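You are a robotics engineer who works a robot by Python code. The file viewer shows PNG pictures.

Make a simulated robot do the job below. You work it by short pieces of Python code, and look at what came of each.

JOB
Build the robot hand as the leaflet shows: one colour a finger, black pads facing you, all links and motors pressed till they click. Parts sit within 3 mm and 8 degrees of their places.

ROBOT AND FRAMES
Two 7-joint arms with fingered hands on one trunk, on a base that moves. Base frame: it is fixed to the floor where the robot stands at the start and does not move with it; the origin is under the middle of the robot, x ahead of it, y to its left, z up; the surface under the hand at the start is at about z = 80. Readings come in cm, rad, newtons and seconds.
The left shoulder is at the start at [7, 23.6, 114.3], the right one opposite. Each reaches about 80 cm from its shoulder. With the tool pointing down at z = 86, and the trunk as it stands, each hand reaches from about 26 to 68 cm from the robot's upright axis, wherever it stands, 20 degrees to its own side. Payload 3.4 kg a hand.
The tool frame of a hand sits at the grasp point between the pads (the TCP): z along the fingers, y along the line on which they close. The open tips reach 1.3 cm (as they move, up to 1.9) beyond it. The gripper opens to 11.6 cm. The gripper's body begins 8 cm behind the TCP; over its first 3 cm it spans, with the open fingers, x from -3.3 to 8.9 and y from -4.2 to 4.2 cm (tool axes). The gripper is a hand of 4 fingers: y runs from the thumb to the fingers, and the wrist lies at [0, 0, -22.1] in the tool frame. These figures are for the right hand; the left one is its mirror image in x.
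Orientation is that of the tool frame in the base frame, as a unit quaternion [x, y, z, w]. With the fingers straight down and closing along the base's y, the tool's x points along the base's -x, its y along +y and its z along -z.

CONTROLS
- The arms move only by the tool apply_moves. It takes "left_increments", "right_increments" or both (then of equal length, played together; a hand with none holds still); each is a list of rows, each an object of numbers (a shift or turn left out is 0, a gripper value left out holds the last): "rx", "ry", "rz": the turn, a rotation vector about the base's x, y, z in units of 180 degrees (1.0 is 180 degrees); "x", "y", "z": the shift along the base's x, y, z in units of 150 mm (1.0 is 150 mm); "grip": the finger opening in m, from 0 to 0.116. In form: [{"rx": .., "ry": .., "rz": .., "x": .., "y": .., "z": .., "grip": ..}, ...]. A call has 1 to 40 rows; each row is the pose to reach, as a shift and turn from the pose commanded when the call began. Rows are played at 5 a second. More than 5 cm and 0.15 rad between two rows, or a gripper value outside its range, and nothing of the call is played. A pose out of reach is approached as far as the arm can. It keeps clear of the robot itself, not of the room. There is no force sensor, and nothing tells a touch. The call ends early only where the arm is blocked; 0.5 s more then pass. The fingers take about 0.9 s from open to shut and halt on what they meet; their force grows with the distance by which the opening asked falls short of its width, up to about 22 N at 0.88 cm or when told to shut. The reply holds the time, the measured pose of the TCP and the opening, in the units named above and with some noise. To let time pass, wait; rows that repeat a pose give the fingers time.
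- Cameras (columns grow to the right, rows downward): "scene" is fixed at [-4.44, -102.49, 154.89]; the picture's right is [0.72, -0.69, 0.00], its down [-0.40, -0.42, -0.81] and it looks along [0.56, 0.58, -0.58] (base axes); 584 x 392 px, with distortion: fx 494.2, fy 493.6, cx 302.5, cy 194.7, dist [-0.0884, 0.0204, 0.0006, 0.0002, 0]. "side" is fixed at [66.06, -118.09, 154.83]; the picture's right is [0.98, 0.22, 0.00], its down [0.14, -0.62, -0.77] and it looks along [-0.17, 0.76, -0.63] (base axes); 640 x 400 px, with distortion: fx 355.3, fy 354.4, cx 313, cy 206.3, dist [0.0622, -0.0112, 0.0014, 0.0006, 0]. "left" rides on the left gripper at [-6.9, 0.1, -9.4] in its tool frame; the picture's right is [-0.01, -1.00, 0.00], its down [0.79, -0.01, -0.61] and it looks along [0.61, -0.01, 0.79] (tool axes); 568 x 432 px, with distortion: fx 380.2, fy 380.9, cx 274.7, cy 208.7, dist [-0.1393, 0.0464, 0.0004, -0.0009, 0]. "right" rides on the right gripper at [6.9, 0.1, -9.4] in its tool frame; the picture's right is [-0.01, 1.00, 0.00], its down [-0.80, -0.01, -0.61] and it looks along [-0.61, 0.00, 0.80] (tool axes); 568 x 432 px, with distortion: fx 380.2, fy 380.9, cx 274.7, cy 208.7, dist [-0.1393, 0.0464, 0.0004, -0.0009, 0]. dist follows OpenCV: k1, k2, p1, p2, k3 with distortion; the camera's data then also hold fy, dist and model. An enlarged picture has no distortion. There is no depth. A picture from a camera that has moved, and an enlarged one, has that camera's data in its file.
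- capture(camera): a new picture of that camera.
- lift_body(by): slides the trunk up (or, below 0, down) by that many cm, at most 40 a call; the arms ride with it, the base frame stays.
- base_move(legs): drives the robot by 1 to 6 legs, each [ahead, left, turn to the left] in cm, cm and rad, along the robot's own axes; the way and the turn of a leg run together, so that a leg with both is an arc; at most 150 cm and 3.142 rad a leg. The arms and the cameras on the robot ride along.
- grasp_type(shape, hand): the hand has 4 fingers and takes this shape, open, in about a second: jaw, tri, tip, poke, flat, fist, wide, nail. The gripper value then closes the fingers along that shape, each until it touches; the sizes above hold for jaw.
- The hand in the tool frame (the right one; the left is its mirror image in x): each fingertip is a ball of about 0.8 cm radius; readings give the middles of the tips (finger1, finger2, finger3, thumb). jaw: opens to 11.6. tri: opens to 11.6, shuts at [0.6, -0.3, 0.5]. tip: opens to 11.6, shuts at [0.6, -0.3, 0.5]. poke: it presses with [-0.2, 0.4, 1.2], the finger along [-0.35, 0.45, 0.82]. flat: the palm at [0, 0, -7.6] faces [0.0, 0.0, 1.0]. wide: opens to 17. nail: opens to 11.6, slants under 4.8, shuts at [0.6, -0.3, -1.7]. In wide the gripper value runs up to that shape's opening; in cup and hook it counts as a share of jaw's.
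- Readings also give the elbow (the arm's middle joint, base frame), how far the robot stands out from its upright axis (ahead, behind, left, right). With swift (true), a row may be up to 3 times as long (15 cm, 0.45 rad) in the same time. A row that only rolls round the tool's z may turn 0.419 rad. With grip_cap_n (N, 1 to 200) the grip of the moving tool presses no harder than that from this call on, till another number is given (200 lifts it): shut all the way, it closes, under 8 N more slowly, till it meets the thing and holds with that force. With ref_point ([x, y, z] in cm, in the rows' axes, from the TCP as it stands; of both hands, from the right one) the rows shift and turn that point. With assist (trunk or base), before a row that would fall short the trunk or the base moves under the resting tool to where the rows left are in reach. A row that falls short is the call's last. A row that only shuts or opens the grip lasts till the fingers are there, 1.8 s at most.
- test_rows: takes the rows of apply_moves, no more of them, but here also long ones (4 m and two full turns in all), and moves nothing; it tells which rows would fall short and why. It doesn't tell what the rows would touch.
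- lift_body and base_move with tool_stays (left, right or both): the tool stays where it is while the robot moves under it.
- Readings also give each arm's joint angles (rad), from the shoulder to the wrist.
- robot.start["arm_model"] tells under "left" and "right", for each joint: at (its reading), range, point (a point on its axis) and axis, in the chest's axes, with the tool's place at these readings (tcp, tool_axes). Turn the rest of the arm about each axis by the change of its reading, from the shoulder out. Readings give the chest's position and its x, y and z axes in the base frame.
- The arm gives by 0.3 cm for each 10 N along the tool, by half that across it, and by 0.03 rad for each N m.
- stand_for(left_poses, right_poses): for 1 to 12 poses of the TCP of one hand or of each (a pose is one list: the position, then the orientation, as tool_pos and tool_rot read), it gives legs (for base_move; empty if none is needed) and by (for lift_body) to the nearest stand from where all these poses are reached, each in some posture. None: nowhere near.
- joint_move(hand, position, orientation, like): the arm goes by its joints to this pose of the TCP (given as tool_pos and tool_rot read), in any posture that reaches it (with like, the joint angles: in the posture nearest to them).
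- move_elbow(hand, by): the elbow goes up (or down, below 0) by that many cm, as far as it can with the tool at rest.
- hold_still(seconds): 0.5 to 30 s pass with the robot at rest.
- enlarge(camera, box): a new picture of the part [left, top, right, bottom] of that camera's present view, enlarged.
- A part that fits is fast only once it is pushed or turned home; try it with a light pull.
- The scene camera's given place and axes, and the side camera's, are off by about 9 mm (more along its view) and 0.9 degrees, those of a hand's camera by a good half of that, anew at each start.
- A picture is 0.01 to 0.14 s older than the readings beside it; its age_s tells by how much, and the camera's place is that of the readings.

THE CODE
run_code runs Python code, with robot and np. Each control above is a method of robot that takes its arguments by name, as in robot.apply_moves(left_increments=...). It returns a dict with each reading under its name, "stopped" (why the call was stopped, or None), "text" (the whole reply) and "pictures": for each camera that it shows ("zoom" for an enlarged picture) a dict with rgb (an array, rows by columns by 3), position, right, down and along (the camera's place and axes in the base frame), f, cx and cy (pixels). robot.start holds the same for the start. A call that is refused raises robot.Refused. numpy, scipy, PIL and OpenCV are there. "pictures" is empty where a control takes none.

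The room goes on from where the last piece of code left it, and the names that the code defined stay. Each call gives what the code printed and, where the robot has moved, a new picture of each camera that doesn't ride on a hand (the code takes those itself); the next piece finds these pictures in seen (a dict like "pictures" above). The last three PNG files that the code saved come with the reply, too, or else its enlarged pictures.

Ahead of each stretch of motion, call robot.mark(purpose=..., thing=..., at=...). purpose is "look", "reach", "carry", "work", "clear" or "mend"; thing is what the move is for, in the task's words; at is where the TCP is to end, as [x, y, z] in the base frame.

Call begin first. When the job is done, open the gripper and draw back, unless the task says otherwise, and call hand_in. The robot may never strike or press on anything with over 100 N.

Request:
begin()

```text
The code runs in /workdir/runs/start0.
time_s: 0.0
left_tool_pos: [45.33, 11.15, 118.25]
left_tool_rot: [0.0, 1.0, 0.0, -0.001]
left_width: 11.58
left_shape: jaw
left_fingertips: [[-1.92, 6.59, 0.49], [1.96, 6.64, 0.54], [1.79, -6.56, 0.57], [-1.88, -6.63, 0.49]]
left_joint angles: [2.051, 0.471, -1.395, 1.4, -1.182, 2.011, -0.517]
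left_elbow: [29.41, 33.18, 126.52]
right_tool_pos: [40.06, -29.89, 118.66]
right_tool_rot: [0.001, 1.0, -0.001, 0.0]
right_width: 11.6
right_shape: jaw
right_fingertips: [[1.87, 6.58, 0.5], [-1.9, 6.57, 0.5], [-1.93, -6.6, 0.49], [1.88, -6.57, 0.53]]
right_joint angles: [-0.075, 2.468, 0.405, 1.691, -0.648, 1.651, 1.963]
right_elbow: [11.39, -39.81, 136.12]
trunk travel left (down, up): [-65.0, 29.0]
robot x, y, heading: [0.23, 0.3, -0.0]
stands out: [55.0, 26.3, 40.5, 47.4]
chest position: [0.28, -0.09, 114.31]
chest axes: [[1.0, 0.0, -0.0024], [0.0, 1.0, 0.0006], [0.0024, -0.0006, 1.0]]
at 0 s; pictures: scene, side
```

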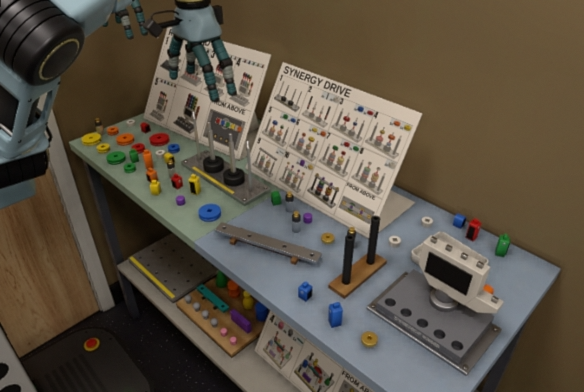

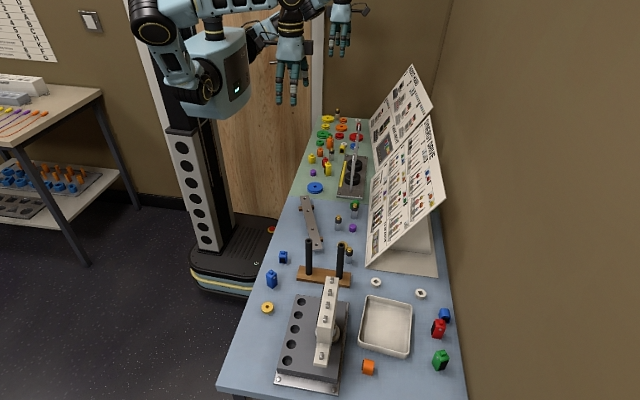

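```python
from PIL import Image
import cv2, json
def save(p,name,scale=1):
    im=Image.fromarray(np.asarray(p['rgb']).astype(np.uint8))
    if scale!=1: im=im.resize((int(im.width*scale),int(im.height*scale)),Image.LANCZOS)
    im.save(name)
print(robot.start.keys())
print(robot.start['arm_model'])
L=robot.capture(camera='left'); R=robot.capture(camera='right')
print(L['text'])
pl=L['pictures']['left']; pr=R['pictures']['right']
print({k:v for k,v in pl.items() if k!='rgb'})
save(pl,'l.png',2); save(pr,'r.png',2)
```

```text
dict_keys(['stopped', 'text', 'time_s', 'left_tool_pos', 'left_tool_rot', 'left_width', 'left_shape', 'left_fingertips', 'left_joint angles', 'left_elbow', 'right_tool_pos', 'right_tool_rot', 'right_width', 'right_shape', 'right_fingertips', 'right_joint angles', 'right_elbow', 'trunk travel left (down, up)', 'robot x, y, heading', 'stands out', 'chest position', 'chest axes', 'pictures', 'arm_model'])
{'left': {'at': [2.05111, 0.47124, -1.39539, 1.39923, -1.18106, 2.01027, -0.51609], 'range': [[-1.15192, 2.96706], [-0.40143, 2.56563], [-2.56563, 2.56563], [0.03491, 2.51327], [-2.86234, 2.86234], [-2.00713, 2.00713], [-3.00197, 3.00197]], 'point': [[6.72, 16.98, 0.02], [6.72, 23.67, 0.01], [13.2, 27.4, 3.4], [29.21, 33.58, 12.36], [35.61, 27.65, 17.5], [44.79, 11.42, 26.33], [44.81, 11.41, 20.83]], 'axis': [[0.0, -1.0, 0.0006], [-0.4641, 0.0005, 0.8858], [-0.7892, -0.4542, -0.4133], [0.5272, -0.156, -0.8353], [-0.4451, 0.7867, -0.4278], [0.8699, 0.4932, 0.0021], [-0.0031, 0.0013, 1.0]], 'slides': [False, False, False, False, False, False, False], 'tcp': [44.86, 11.39, 4.19], 'tool_axes': [[-1.0, 0.0003, -0.0031], [0.0003, 1.0, -0.0013], [0.0031, -0.0013, -1.0]]}, 'right': {'at': [-0.07487, 2.46859, 0.40527, 1.69053, -0.64769, 1.65091, 1.96402], 'range':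 [[-1.15192, 2.96706], [-0.40143, 2.56563], [-2.56563, 2.56563], [0.03491, 2.51327], [-2.86234, 2.86234], [-2.00713, 2.00713], [-3.00197, 3.00197]], 'point': [[6.72, -16.85, 0.03], [6.72, -23.54, 0.04], [7.19, -28.66, 6.44], [10.95, -39.7, 21.89], [20.37, -37.67, 24.99], [39.38, -29.81, 26.72], [39.41, -29.82, 21.22]], 'axis': [[0.0, -1.0, 0.0006], [-0.9974, 0.0, 0.0723], [0.0566, -0.6229, 0.7802], [-0.3518, 0.719, 0.5995], [0.9209, 0.3806, 0.084], [-0.3818, 0.9243, -0.0022], [0.0045, -0.0006, -1.0]], 'slides': [False, False, False, False, False, False, False], 'tcp': [39.48, -29.83, 4.58], 'tool_axes': [[-1.0, 0.0016, -0.0045], [0.0016, 1.0, -0.0006], [0.0045, -0.0006, -1.0]]}}
taken
{'position': array([ 52.46,  11.38, 127.69]), 'right': array([ 7.e-03, -1.e+00,  5.e-04]), 'down': array([-0.7936, -0.0052,  0.6085]), 'along': array([-0.6084, -0.0047, -0.7936]), 'f': 380.2, 'cx': 274.7, 'cy': 208.7, 'fy': 380.9, 'dist': array([-0.1393,  0.0464,  0.0004, -0.0009,  0.    ]), 'model': 'radial', 'age_s': 0.033}
at 0 s; pictures: l.png, r.png
```

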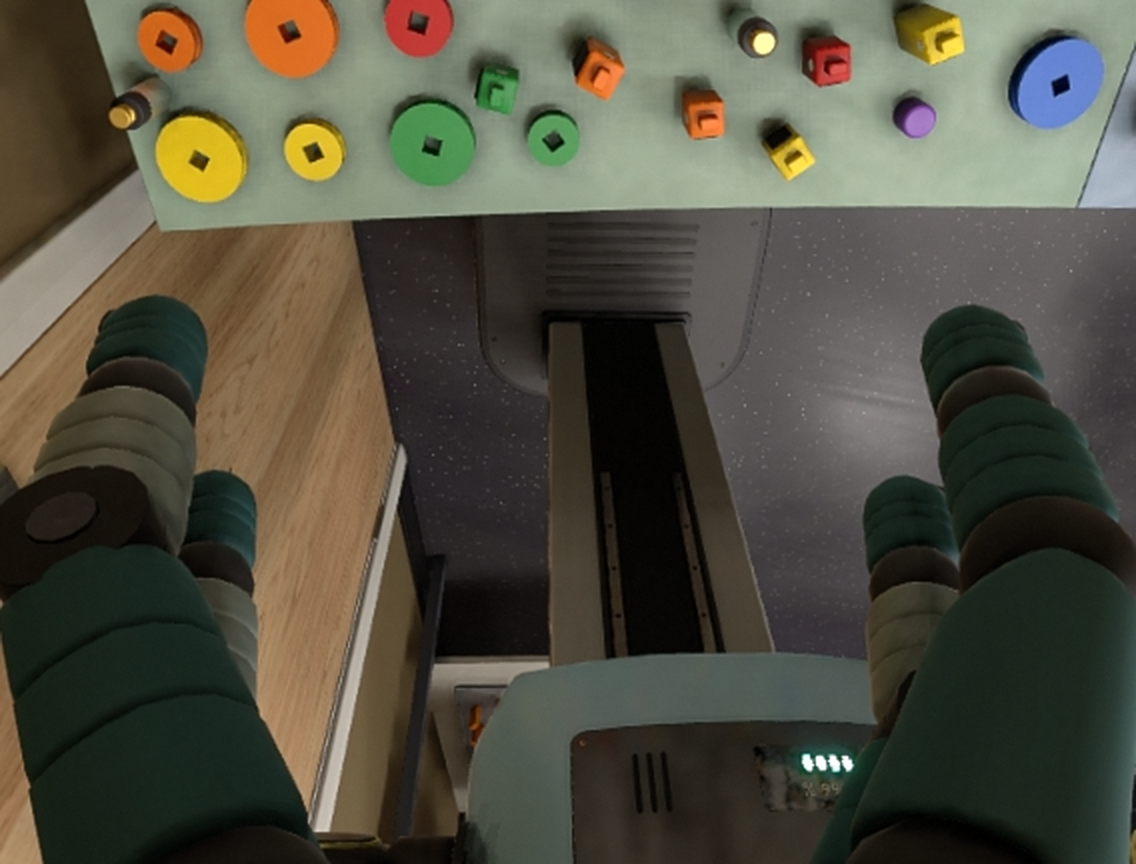

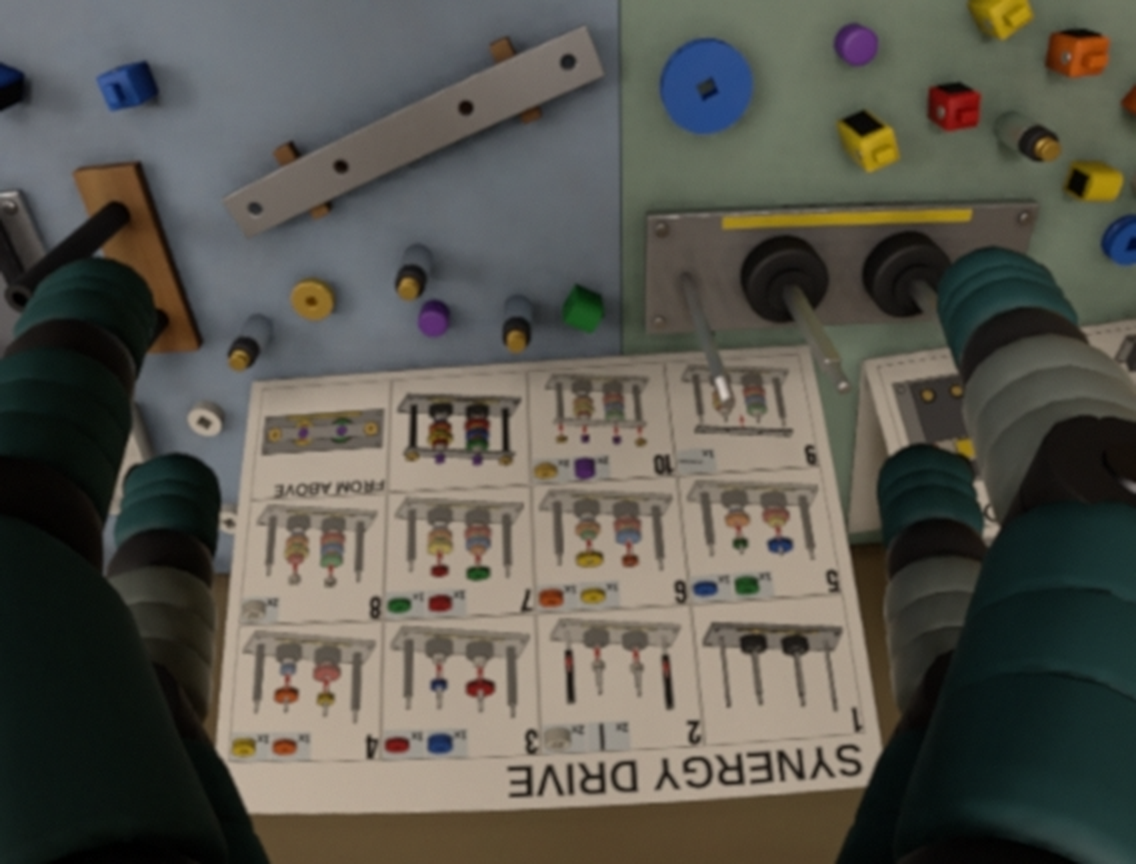

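```python
def zoom(cam,box,name=None):
    r=robot.enlarge(camera=cam,box=box)
    p=r['pictures']['zoom']
    if name: save(p,name)
    return p
z=zoom('scene',[135,20,275,160],'z1.png'); print({k:v for k,v in z.items() if k!='rgb'}, z['rgb'].shape)
z=zoom('scene',[360,200,520,380],'z2.png')
z=zoom('side',[355,55,445,160],'z3.png')
```

```text
{'position': array([  -4.44, -102.49,  154.89]), 'right': array([ 0.7206, -0.6934,  0.    ]), 'down': array([-0.4049, -0.4208, -0.8117]), 'along': array([ 0.5628,  0.5849, -0.584 ]), 'f': 1343.0, 'cx': 561.8, 'cy': 486.0, 'age_s': 0.029} (391, 584, 3)
at 0 s; pictures: z1.png, z2.png, z3.png
```

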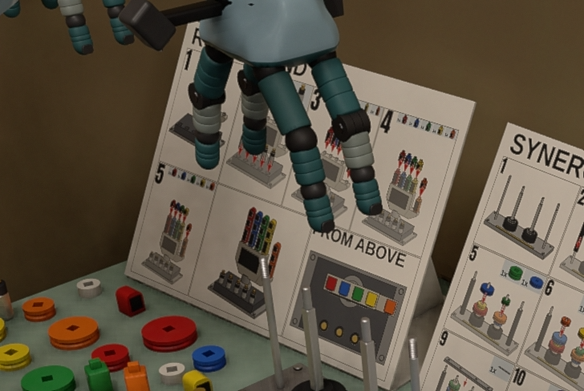

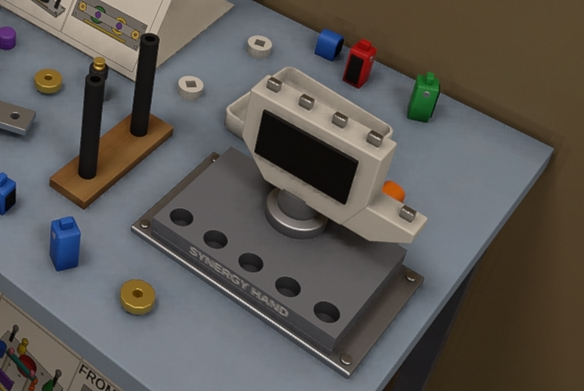

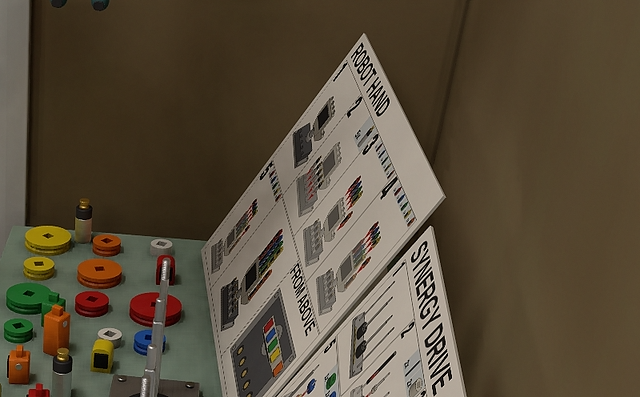

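```python
z=zoom('scene',[140,80,235,150],'z1.png')
z=zoom('scene',[190,45,275,110],'z2.png')
z=zoom('side',[365,60,440,150],'z3.png')
```

```text
at 0 s; pictures: z1.png, z2.png, z3.png
```

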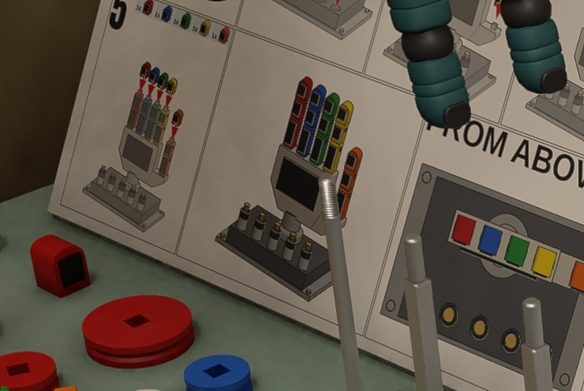

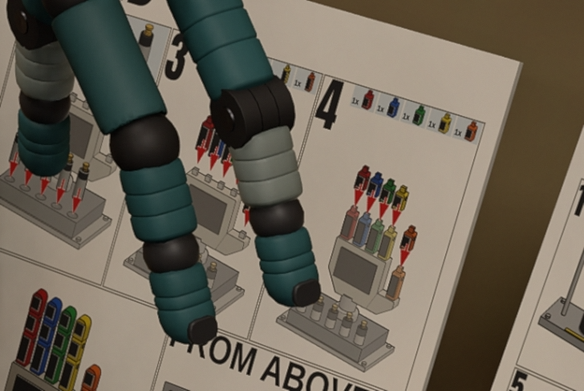

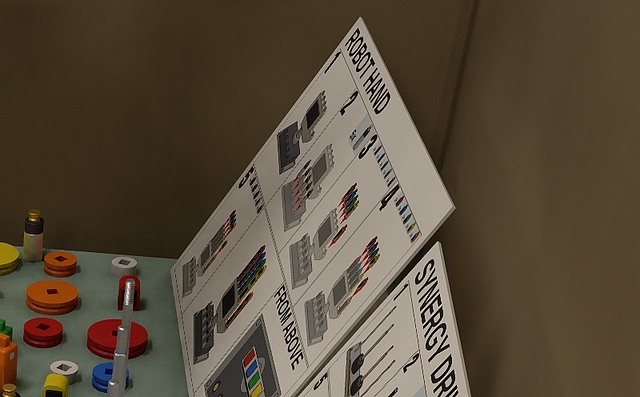

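```python
z=zoom('scene',[70,105,190,200],'z1.png')
z=zoom('scene',[130,140,250,230],'z2.png')
z=zoom('scene',[250,175,400,340],'z3.png')
```

```text
at 0 s; pictures: z1.png, z2.png, z3.png
```

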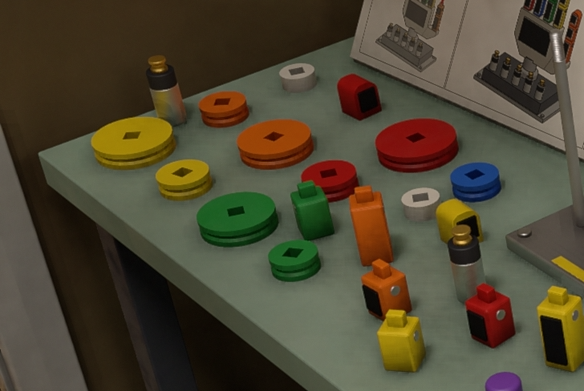

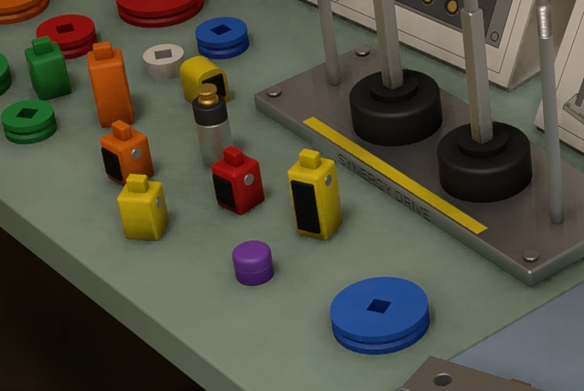

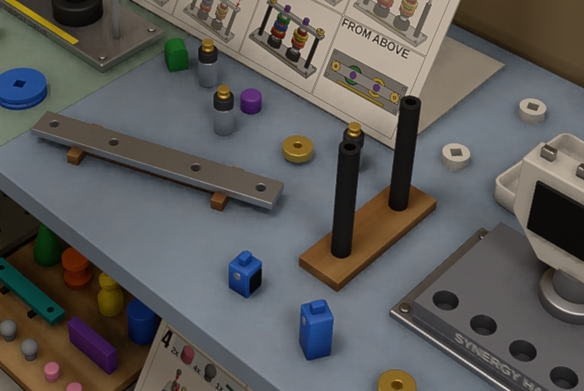

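```python
def ray(p,u,v):
    fx=p['f']; fy=p.get('fy',fx)
    if 'dist' in p and p['dist'] is not None:
        K=np.array([[fx,0,p['cx']],[0,fy,p['cy']],[0,0,1.]])
        xy=cv2.undistortPointsIter(np.array([[[u,v]]],float),K,np.array(p['dist'],float),None,None,(3,50,1e-10))[0,0]
    else: xy=np.array([(u-p['cx'])/fx,(v-p['cy'])/fy])
    d=np.array(p['along'])+xy[0]*np.array(p['right'])+xy[1]*np.array(p['down'])
    return np.array(p['position'],float),d/np.linalg.norm(d)
def onz(p,u,v,z):
    o,d=ray(p,u,v); return o+d*(z-o[2])/d[2]
def proj(p,X):
    X=np.atleast_2d(np.array(X,float))-np.array(p['position'])
    x=X@np.array(p['right']); y=X@np.array(p['down']); zz=X@np.array(p['along'])
    x=x/zz;y=y/zz
    if 'dist' in p and p['dist'] is not None:
        k1,k2,p1,p2,k3=p['dist']; r2=x*x+y*y; f=1+k1*r2+k2*r2*r2+k3*r2**3
        x,y=x*f+2*p1*x*y+p2*(r2+2*x*x), y*f+p1*(r2+2*y*y)+2*p2*x*y
    return np.stack([p['f']*x+p['cx'],p.get('fy',p['f'])*y+p['cy']],1)
def tri(obs):
    A=np.zeros((3,3));b=np.zeros(3);rs=[]
    for p,u,v in obs:
        o,d=ray(p,u,v);M=np.eye(3)-np.outer(d,d);A+=M;b+=M@o;rs.append((o,M))
    X=np.linalg.solve(A,b)
    return X,[round(float(np.linalg.norm(M@(X-o))),2) for o,M in rs]
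np.set_printoptions(precision=2,suppress=True,linewidth=150)
Z={}
Z['sc_palm']=zoom('scene',[400,222,520,302]); save(Z['sc_palm'],'z1.png',2)
Z['sd_palm']=zoom('side',[260,270,400,400]); save(Z['sd_palm'],'z2.png',2)
Z['sd_back']=zoom('side',[350,290,470,385]); save(Z['sd_back'],'z3.png',2)
sc=robot.start['pictures']['scene']; sd=robot.start['pictures']['side']
for n,(u,v) in dict(palm=(455,320),m1=(99,133),redtip=(146,130),bluemid=(305,298),greenprox=(502,254)).items(): print(n,onz(sc,u,v,80))
```

```text
palm [ 60.18 -77.95  80.  ]
m1 [44.25 42.2  80.  ]
redtip [56.21 33.11 80.  ]
bluemid [ 43.35 -53.55  80.  ]
greenprox [ 84.25 -75.14  80.  ]
at 0 s; pictures: z1.png, z2.png, z3.png
```

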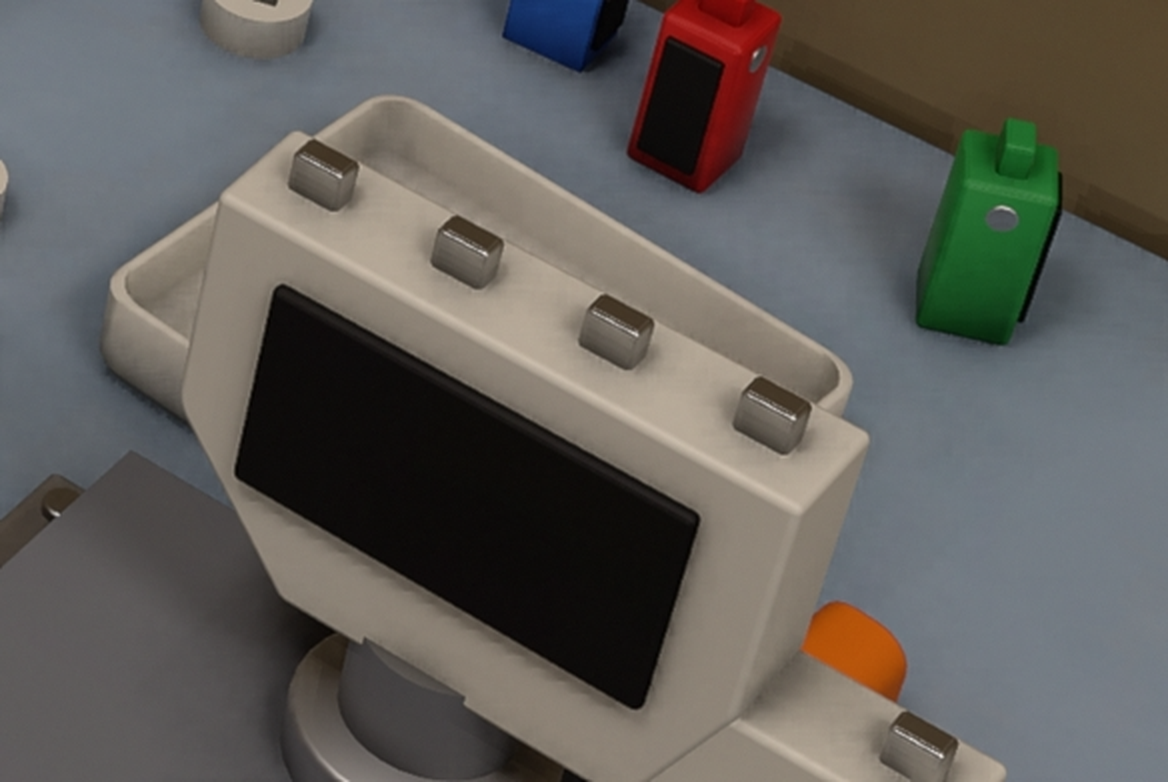

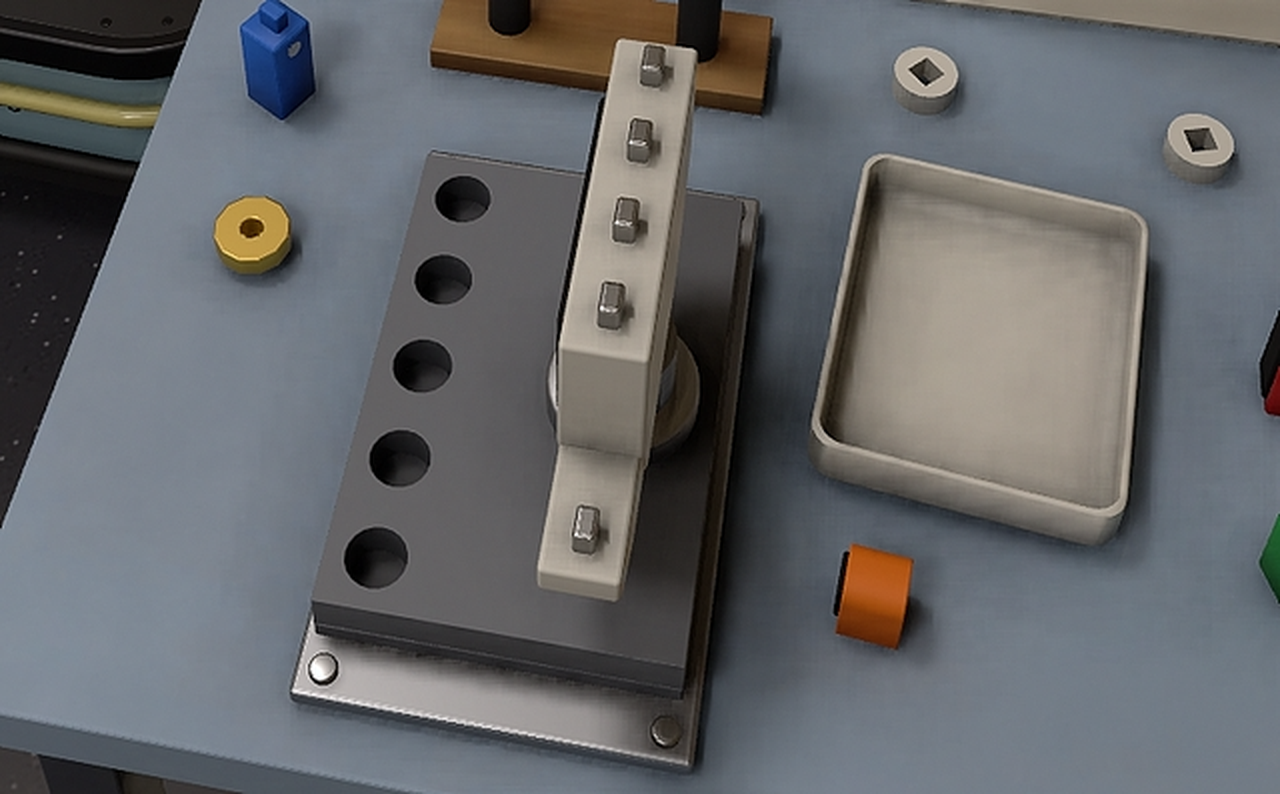

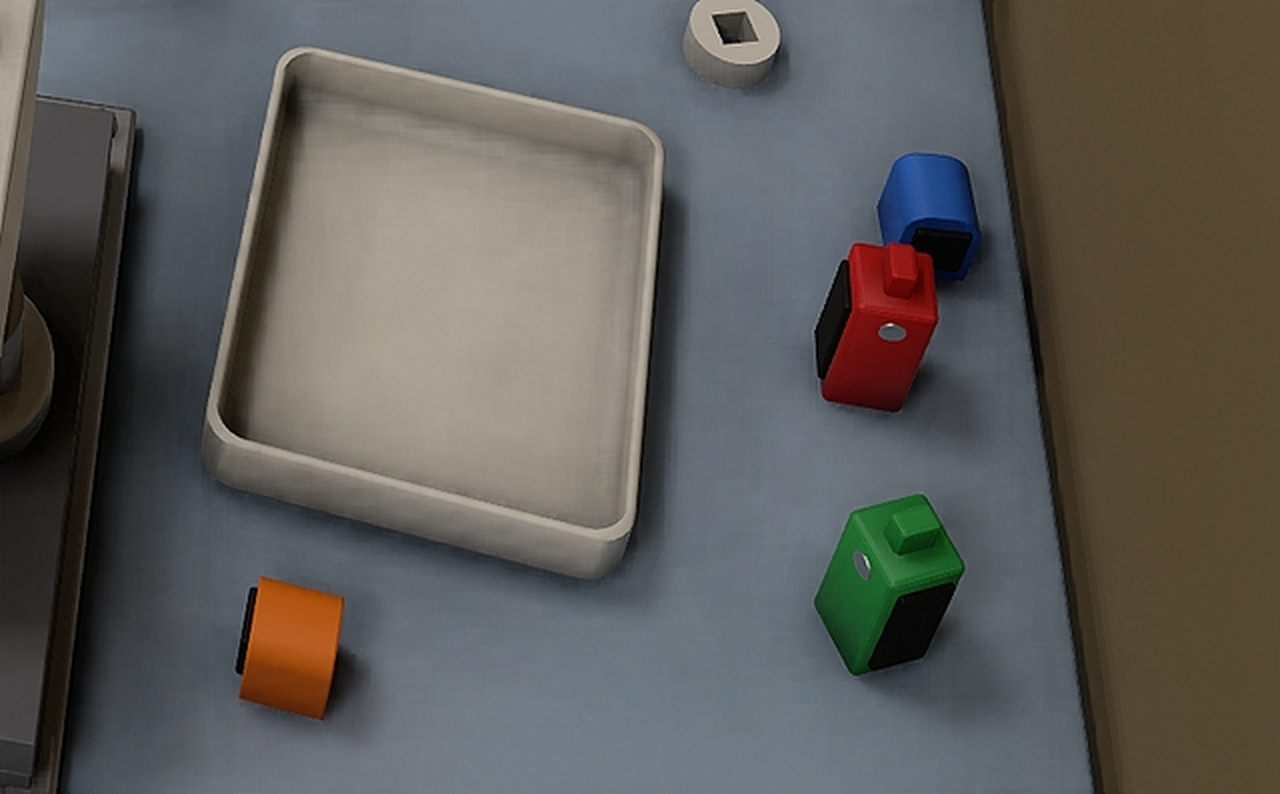

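```python
import time
def mosaic(cam,box,S=6):
    base={'scene':sc,'side':sd,'left':pl,'right':pr}[cam]
    H,W=base['rgb'].shape[:2]
    tw,th=W/S,H/S
    tiles=[]
    xs=np.arange(box[0],box[2],tw*0.88); ys=np.arange(box[1],box[3],th*0.88)
    for y in ys:
        for x in xs:
            x0=min(max(0,x),W-tw); y0=min(max(0,y),H-th)
            tiles.append(robot.enlarge(camera=cam,box=[float(x0),float(y0),float(x0+tw),float(y0+th)])['pictures']['zoom'])
    F=base['f']*S
    ext=np.array([[(0-t['cx'])/t['f'],(0-t['cy'])/t['f'],(t['rgb'].shape[1]-1-t['cx'])/t['f'],(t['rgb'].shape[0]-1-t['cy'])/t['f']] for t in tiles])
    x0,y0=ext[:,0].min(),ext[:,1].min(); x1,y1=ext[:,2].max(),ext[:,3].max()
    w,h=int((x1-x0)*F)+1,int((y1-y0)*F)+1
    acc=np.zeros((h,w,3),np.float32); wt=np.zeros((h,w),np.float32)
    cx,cy=-x0*F,-y0*F
    for t in tiles:
        s=F/t['f']; M=np.array([[s,0,cx-s*t['cx']],[0,s,cy-s*t['cy']]])
        hh,ww=t['rgb'].shape[:2]
        m=np.minimum.outer(np.minimum(np.arange(hh),np.arange(hh)[::-1]),np.minimum(np.arange(ww),np.arange(ww)[::-1])).astype(np.float32)
        m=np.clip(m-2,0,20)
        mm=cv2.warpAffine(m,M,(w,h)); acc+=cv2.warpAffine(t['rgb'].astype(np.float32),M,(w,h),flags=cv2.INTER_CUBIC)*mm[...,None]; wt+=mm
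    out={k:tiles[0][k] for k in ('position','right','down','along')}
    out.update(f=F,cx=cx,cy=cy,rgb=np.clip(acc/np.maximum(wt,1e-3)[...,None],0,255).astype(np.uint8))
    return out
t=time.time()
z=zoom('side',[260,270,260+640/6,270+400/6]); print({k:v for k,v in z.items() if k!='rgb'}, z['rgb'].shape, time.time()-t)
MS=mosaic('scene',[65,105,540,385]); print(MS['rgb'].shape,time.time()-t)
MD=mosaic('side',[225,100,470,400]); print(MD['rgb'].shape,time.time()-t)
save(MS,'z1.png',0.5); save(MD,'z2.png',0.6)
```

```text
{'position': array([  66.06, -118.09,  154.83]), 'right': array([0.98, 0.22, 0.  ]), 'down': array([ 0.14, -0.62, -0.77]), 'along': array([-0.17,  0.76, -0.63]), 'f': 2137.3, 'cx': 317.9, 'cy': -382.5, 'age_s': 0.037} (397, 640, 3) 0.8861188888549805
(1794, 3238, 3) 26.055391550064087
(1782, 1756, 3) 38.79079270362854
at 0 s; pictures: z1.png, z2.png
```

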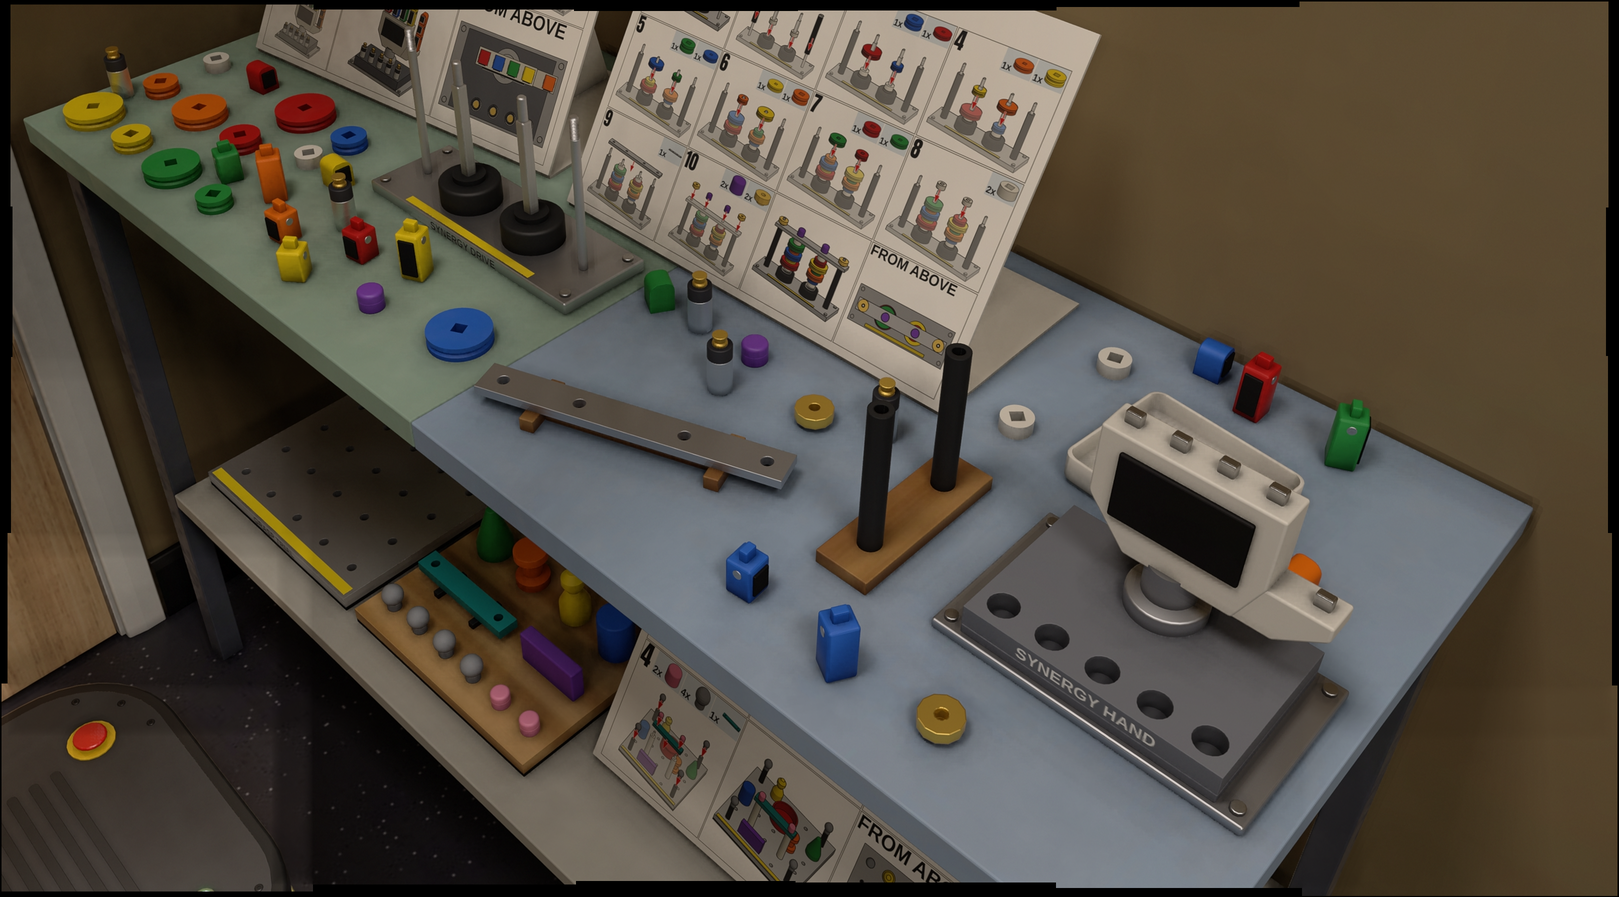

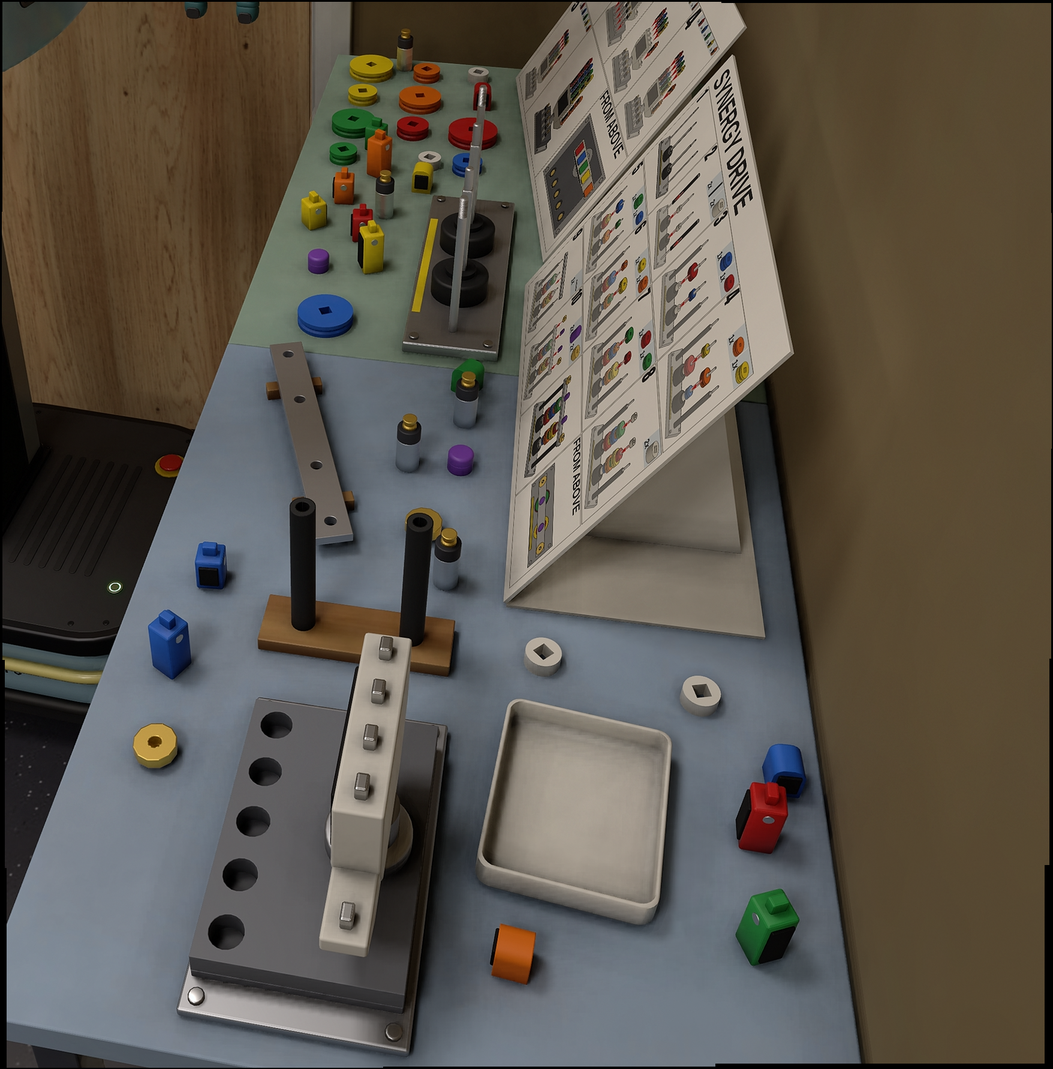

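```python
ML=mosaic('left',[30,0,568,120],S=3); MR=mosaic('right',[0,0,568,280],S=3)
print(ML['rgb'].shape,MR['rgb'].shape)
save(ML,'z1.png'); save(MR,'z2.png')
np.set_printoptions(precision=4,suppress=True,linewidth=150)
for m in (MS,MD,ML,MR): print({k:v for k,v in m.items() if k!='rgb'})
print({k:v for k,v in robot.start.items() if k not in('pictures','text','arm_model')})
print([a for a in dir(robot) if not a.startswith('_')])
```

```text
(505, 1781, 3) (1329, 1884, 3)
{'position': array([  -4.44, -102.49,  154.89]), 'right': array([ 0.7206, -0.6934,  0.    ]), 'down': array([-0.4049, -0.4208, -0.8117]), 'along': array([ 0.5628,  0.5849, -0.584 ]), 'f': 2965.2, 'cx': np.float64(1477.5906702997274), 'cy': np.float64(561.410630870551)}
{'position': array([  66.06, -118.09,  154.83]), 'right': array([0.9756, 0.2197, 0.    ]), 'down': array([ 0.1391, -0.6179, -0.7739]), 'along': array([-0.17  ,  0.755 , -0.6334]), 'f': 2131.8, 'cx': np.float64(530.4000000000001), 'cy': np.float64(636.867054648687)}
{'position': array([ 52.46,  11.38, 127.69]), 'right': array([ 0.007 , -1.    ,  0.0005]), 'down': array([-0.7936, -0.0052,  0.6085]), 'along': array([-0.6084, -0.0047, -0.7936]), 'f': 1140.6, 'cx': np.float64(802.9482415525564), 'cy': np.float64(698.217212863706)}
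{'position': array([ 33.05, -29.82, 128.03]), 'right': array([ 0.009 ,  0.9999, -0.001 ]), 'down': array([ 0.7949, -0.0066,  0.6066]), 'along': array([ 0.6066, -0.0063, -0.795 ]), 'f': 1140.6, 'cx': np.float64(905.9180183779465), 'cy': np.float64(698.217212863706)}
{'stopped': None, 'time_s': 0.0, 'left_tool_pos': [45.33, 11.15, 118.25], 'left_tool_rot': [0.0, 1.0, 0.0, -0.001], 'left_width': 11.58, 'left_shape': 'jaw', 'left_fingertips': [[-1.92, 6.59, 0.49], [1.96, 6.64, 0.54], [1.79, -6.56, 0.57], [-1.88, -6.63, 0.49]], 'left_joint angles': [2.051, 0.471, -1.395, 1.4, -1.182, 2.011, -0.517], 'left_elbow': [29.41, 33.18, 126.52], 'right_tool_pos': [40.06, -29.89, 118.66], 'right_tool_rot': [0.001, 1.0, -0.001, 0.0], 'right_width': 11.6, 'right_shape': 'jaw', 'right_fingertips': [[1.87, 6.58, 0.5], [-1.9, 6.57, 0.5], [-1.93, -6.6, 0.49], [1.88, -6.57, 0.53]], 'right_joint angles': [-0.075, 2.468, 0.405, 1.691, -0.648, 1.651, 1.963], 'right_elbow': [11.39, -39.81, 136.12], 'trunk travel left (down, up)': [-65.0, 29.0], 'robot x, y, heading': [0.23, 0.3, -0.0], 'stands out': [55.0, 26.3, 40.5, 47.4], 'chest position': [0.28, -0.09, 114.31], 'chest axes': [[1.0, 0.0, -0.0024], [0.0, 1.0, 0.0006], [0.0024, -0.0006, 1.0]]}
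['Refused', 'start']
at 0 s; pictures: z1.png, z2.png
```

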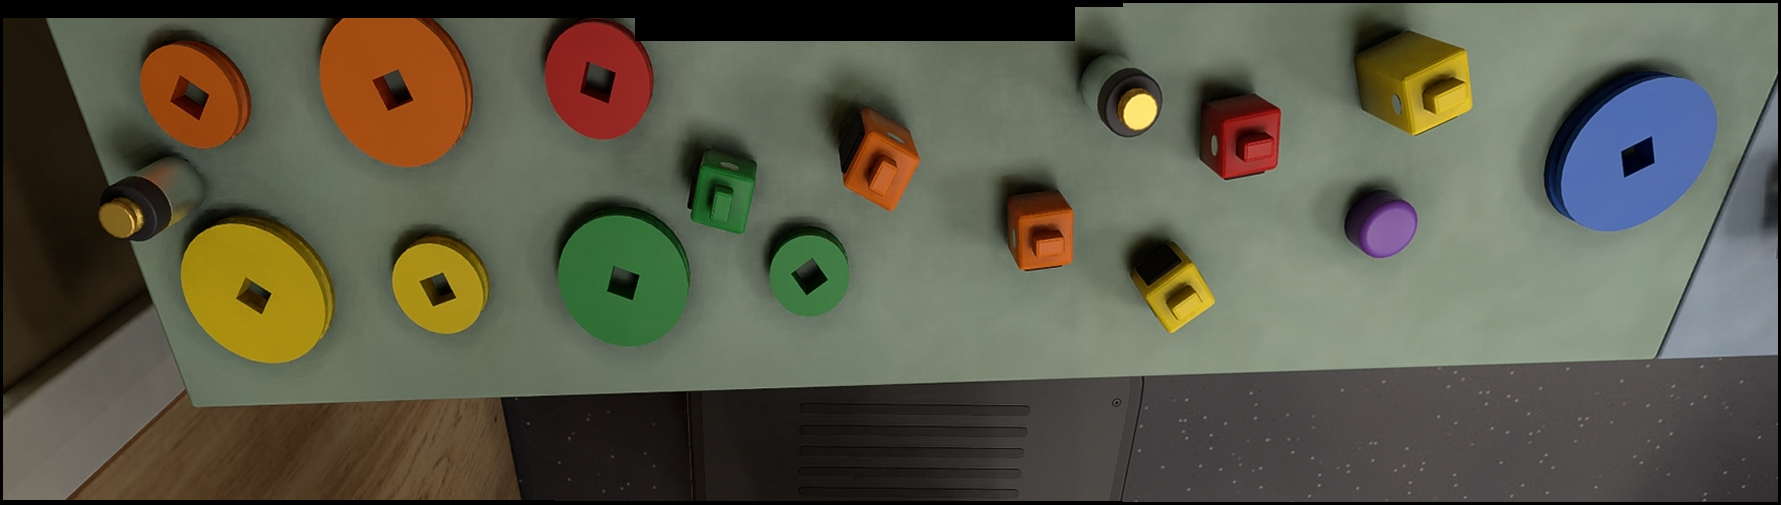

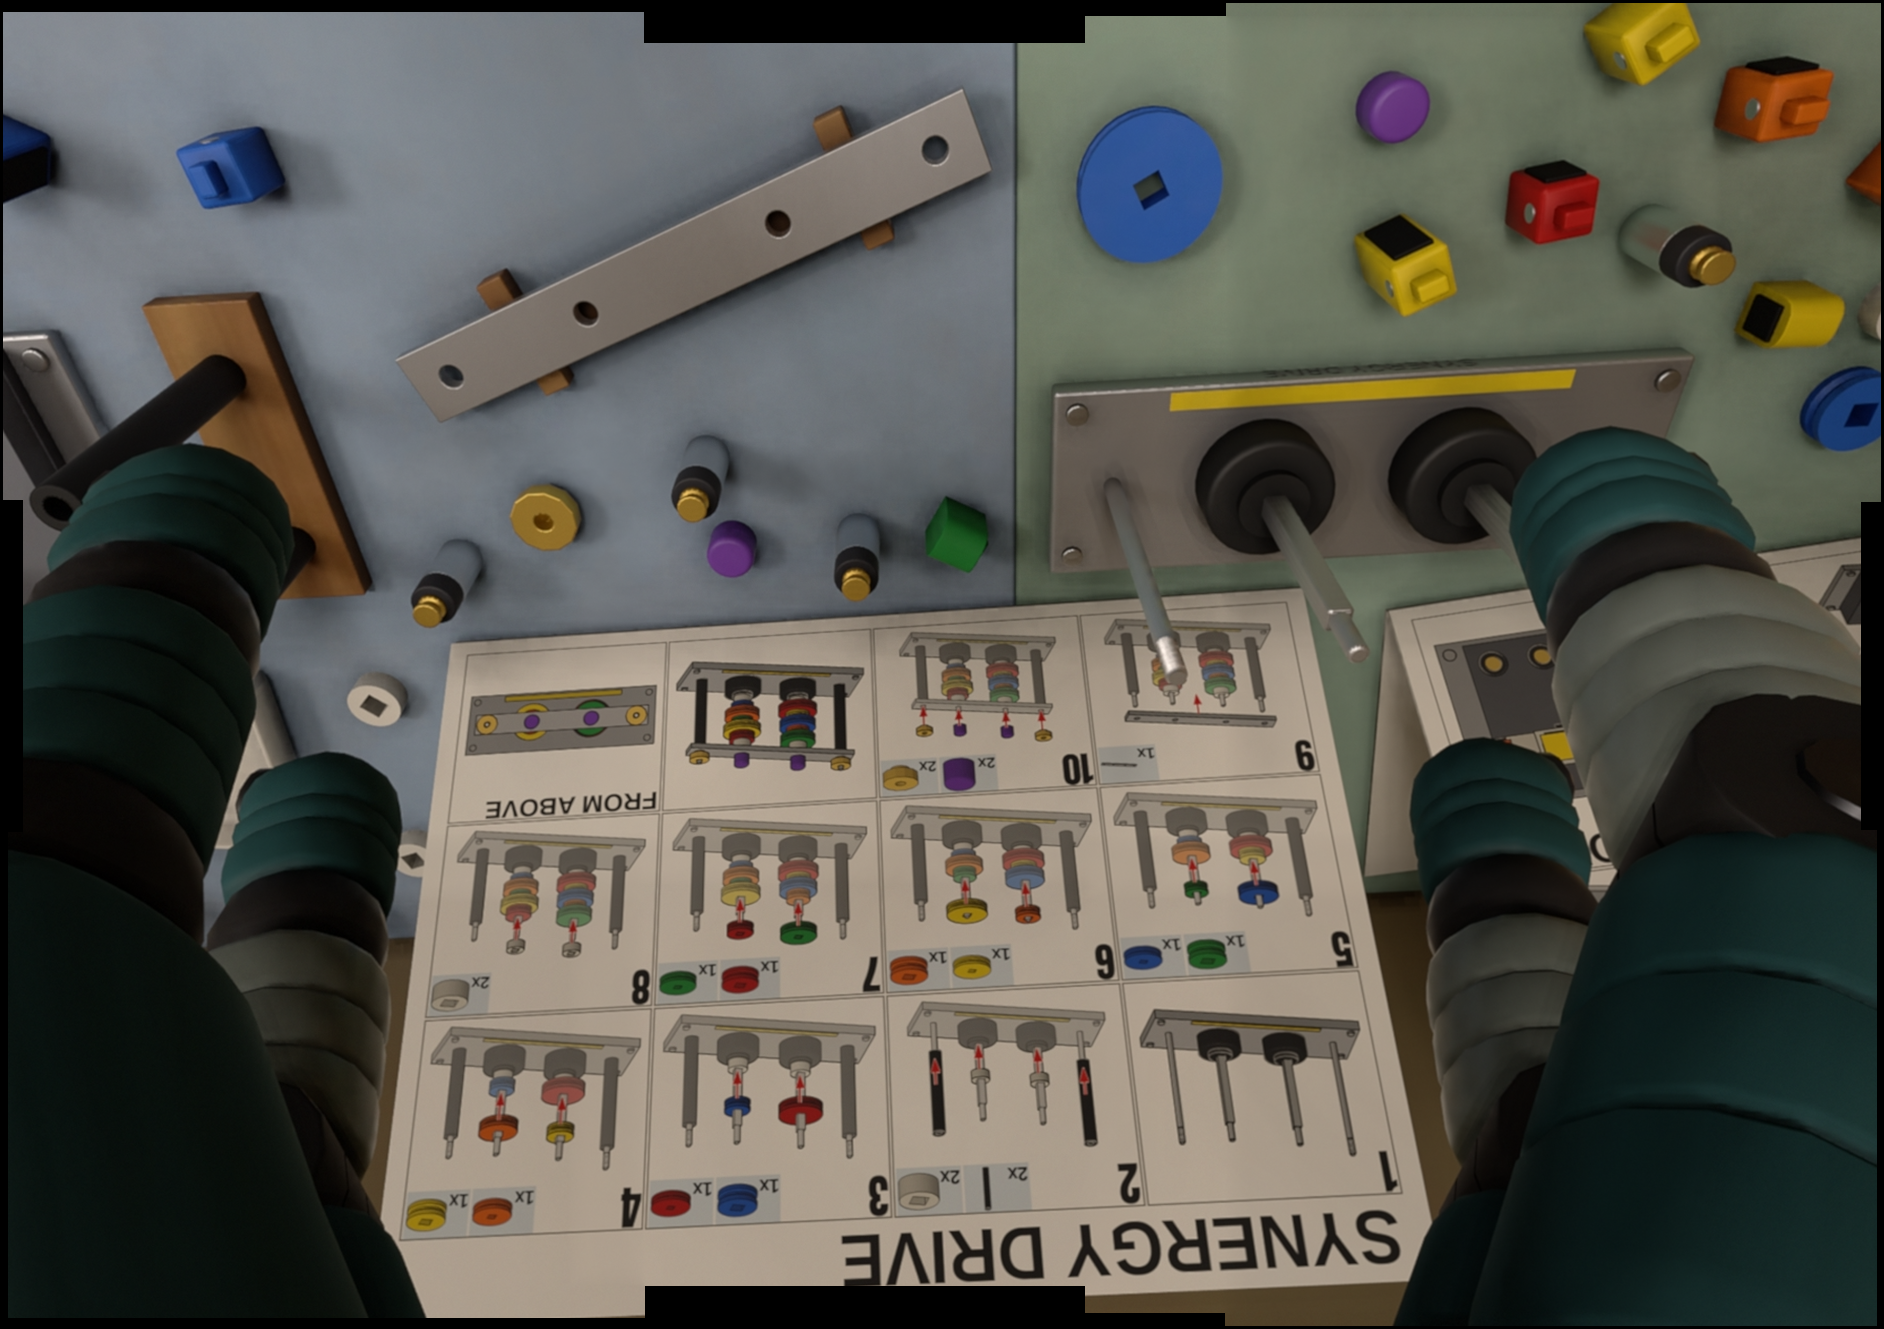

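```python
from PIL import ImageDraw
np.set_printoptions(precision=2,suppress=True,linewidth=150)
def cropgrid(items,name,half=40,scale=2.5,cols=8):
    n=len(items); s=int(2*half*scale); rows=(n+cols-1)//cols
    G=Image.new('RGB',(cols*s,rows*s))
    for i,(lab,p,u,v) in enumerate(items):
        M=np.array([[scale,0,s/2-scale*u],[0,scale,s/2-scale*v]])
        c=Image.fromarray(cv2.warpAffine(p['rgb'],M,(s,s),flags=cv2.INTER_CUBIC)); d=ImageDraw.Draw(c)
        d.line([s/2-6,s/2,s/2+6,s/2],fill=(0,255,255)); d.line([s/2,s/2-6,s/2,s/2+6],fill=(0,255,255)); d.text((2,2),lab,fill=(255,255,255))
        G.paste(c,((i%cols)*s,(i//cols)*s))
    G.save(name)
raw={
'bb':dict(S=(459,328),D=(325,310),L=(1638,157),R=(1151,190)),
'yb':dict(S=(93,106),D=(371,64),L=(254,295)),
'os':dict(S=(161,81),D=(426,69),L=(190,97)),
'ob':dict(S=(199,107),D=(420,95),L=(393,89)),
'ys':dict(S=(131,134),D=(362,91),L=(438,289)),
'gb':dict(S=(171,162),D=(354,119),L=(623,283)),
'gs':dict(S=(214,194),D=(343,150),L=(809,276)),
'rs':dict(S=(240,134),D=(412,124),L=(598,82)),
'M1':dict(S=(113,50),D=(405,31),L=(119,217)),
'M2':dict(S=(339,177),D=(385,174),L=(1137,111),R=(1714,265)),
'M3':dict(S=(700,276),D=(467,377),R=(855,585)),
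'M4':dict(S=(720,335),D=(409,420),R=(692,506)),
'M5':dict(S=(887,382),D=(449,535),R=(428,611)),
'b1':dict(S=(503,380),D=(288,354),R=(935,149)),
'b2':dict(S=(579,403),D=(299,399),R=(778,223)),
'b3':dict(S=(684,435),D=(316,465),R=(586,313)),
'b4':dict(S=(767,461),D=(330,521),R=(451,376)),
'n1':dict(S=(814,407),R=(543,521)),
'w1':dict(S=(1017,416),D=(543,651),R=(373,706)),
'w2':dict(S=(1115,357),D=(701,691),R=(413,860)),
'n2':dict(S=(941,714),D=(154,741)),
'h1':dict(S=(1003,605),D=(276,724)),'h2':dict(S=(1052,637),D=(265,771)),'h3':dict(S=(1102,670),D=(253,821)),'h4':dict(S=(1154,704),D=(240,874)),'h5':dict(S=(1210,740),D=(226,932)),
't1':dict(S=(881,409),D=(302,506),R=(50,503)),'t2':dict(S=(958,351),D=(420,521)),
's1':dict(S=(951,614),R=(33,358)),'s2':dict(S=(1237,807),D=(196,995)),'s3':dict(S=(1330,690),D=(393,1031)),
}
PIC=dict(S=MS,D=MD,L=ML,R=MR); SCL=dict(S=0.5,D=0.6,L=1,R=1)
LM={k:{c:tuple((np.array(uv)+0.5)/SCL[c]-0.5) for c,uv in d.items()} for k,d in raw.items()}
for c,nm in (('S','z1.png'),('D','z2.png')):
    cropgrid([(k,PIC[c],*d[c]) for k,d in LM.items() if c in d],nm)
cropgrid([(k+c,PIC[c],*d[c]) for c in 'LR' for k,d in LM.items() if c in d],'z3.png')
for k,d in LM.items(): print(k,*tri([(PIC[c],*uv) for c,uv in d.items()]))
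```

```text
bb [ 44.01 -20.02  82.25] [0.86, 0.84, 1.2, 0.7]
yb [38.54 32.39 83.54] [0.88, 1.14, 0.57]
os [45.55 32.62 83.52] [0.89, 1.2, 0.77]
ob [45.89 25.56 83.34] [0.8, 1.17, 0.83]
ys [38.83 25.29 83.27] [0.8, 1.13, 0.64]
gb [39.2  18.16 83.15] [0.76, 1.17, 0.77]
gs [39.47 10.96 82.86] [0.71, 1.09, 0.82]
rs [46.18 18.38 83.15] [0.81, 1.15, 0.89]
M1 [42.44 34.28 87.52] [0.87, 1.12, 0.6]
M2 [46.06 -0.08 86.28] [1.1, 0.89, 1.09, 0.9]
M3 [ 59.48 -32.06  86.07] [0.74, 0.53, 0.54]
M4 [ 55.54 -38.62  86.05] [0.7, 0.56, 0.47]
M5 [ 60.6  -50.86  85.99] [0.64, 0.52, 0.47]
b1 [ 42.68 -28.58  83.11] [0.73, 0.65, 0.48]
b2 [ 45.17 -34.51  83.06] [0.69, 0.61, 0.44]
b3 [ 48.5  -42.38  82.97] [0.64, 0.58, 0.42]
b4 [ 51.01 -48.39  82.91] [0.61, 0.55, 0.39]
n1 [ 57.38 -46.17  83.23] [0.11, 0.11]
w1 [ 68.57 -57.09  82.12] [0.54, 0.44, 0.32]
w2 [ 79.66 -58.12  82.1 ] [0.56, 0.42, 0.28]
n2 [ 43.97 -69.97  81.41] [0.31, 0.31]
h1 [ 52.04 -68.12  83.27] [0.31, 0.31]
h2 [ 52.22 -71.78  83.22] [0.28, 0.28]
h3 [ 52.38 -75.38  83.14] [0.27, 0.27]
h4 [ 52.53 -78.97  83.1 ] [0.27, 0.27]
h5 [ 52.7  -82.65  83.08] [0.26, 0.26]
t1 [ 51.03 -58.2   93.95] [0.48, 0.56, 0.47]
t2 [ 59.48 -57.25  93.4 ] [0.33, 0.33]
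s1 [ 49.87 -65.63  82.6 ] [0.07, 0.07]
s2 [ 51.61 -85.55  80.8 ] [0.25, 0.25]
s3 [ 63.05 -85.12  80.89] [0.22, 0.22]
at 0 s; pictures: z1.png, z2.png, z3.png
```

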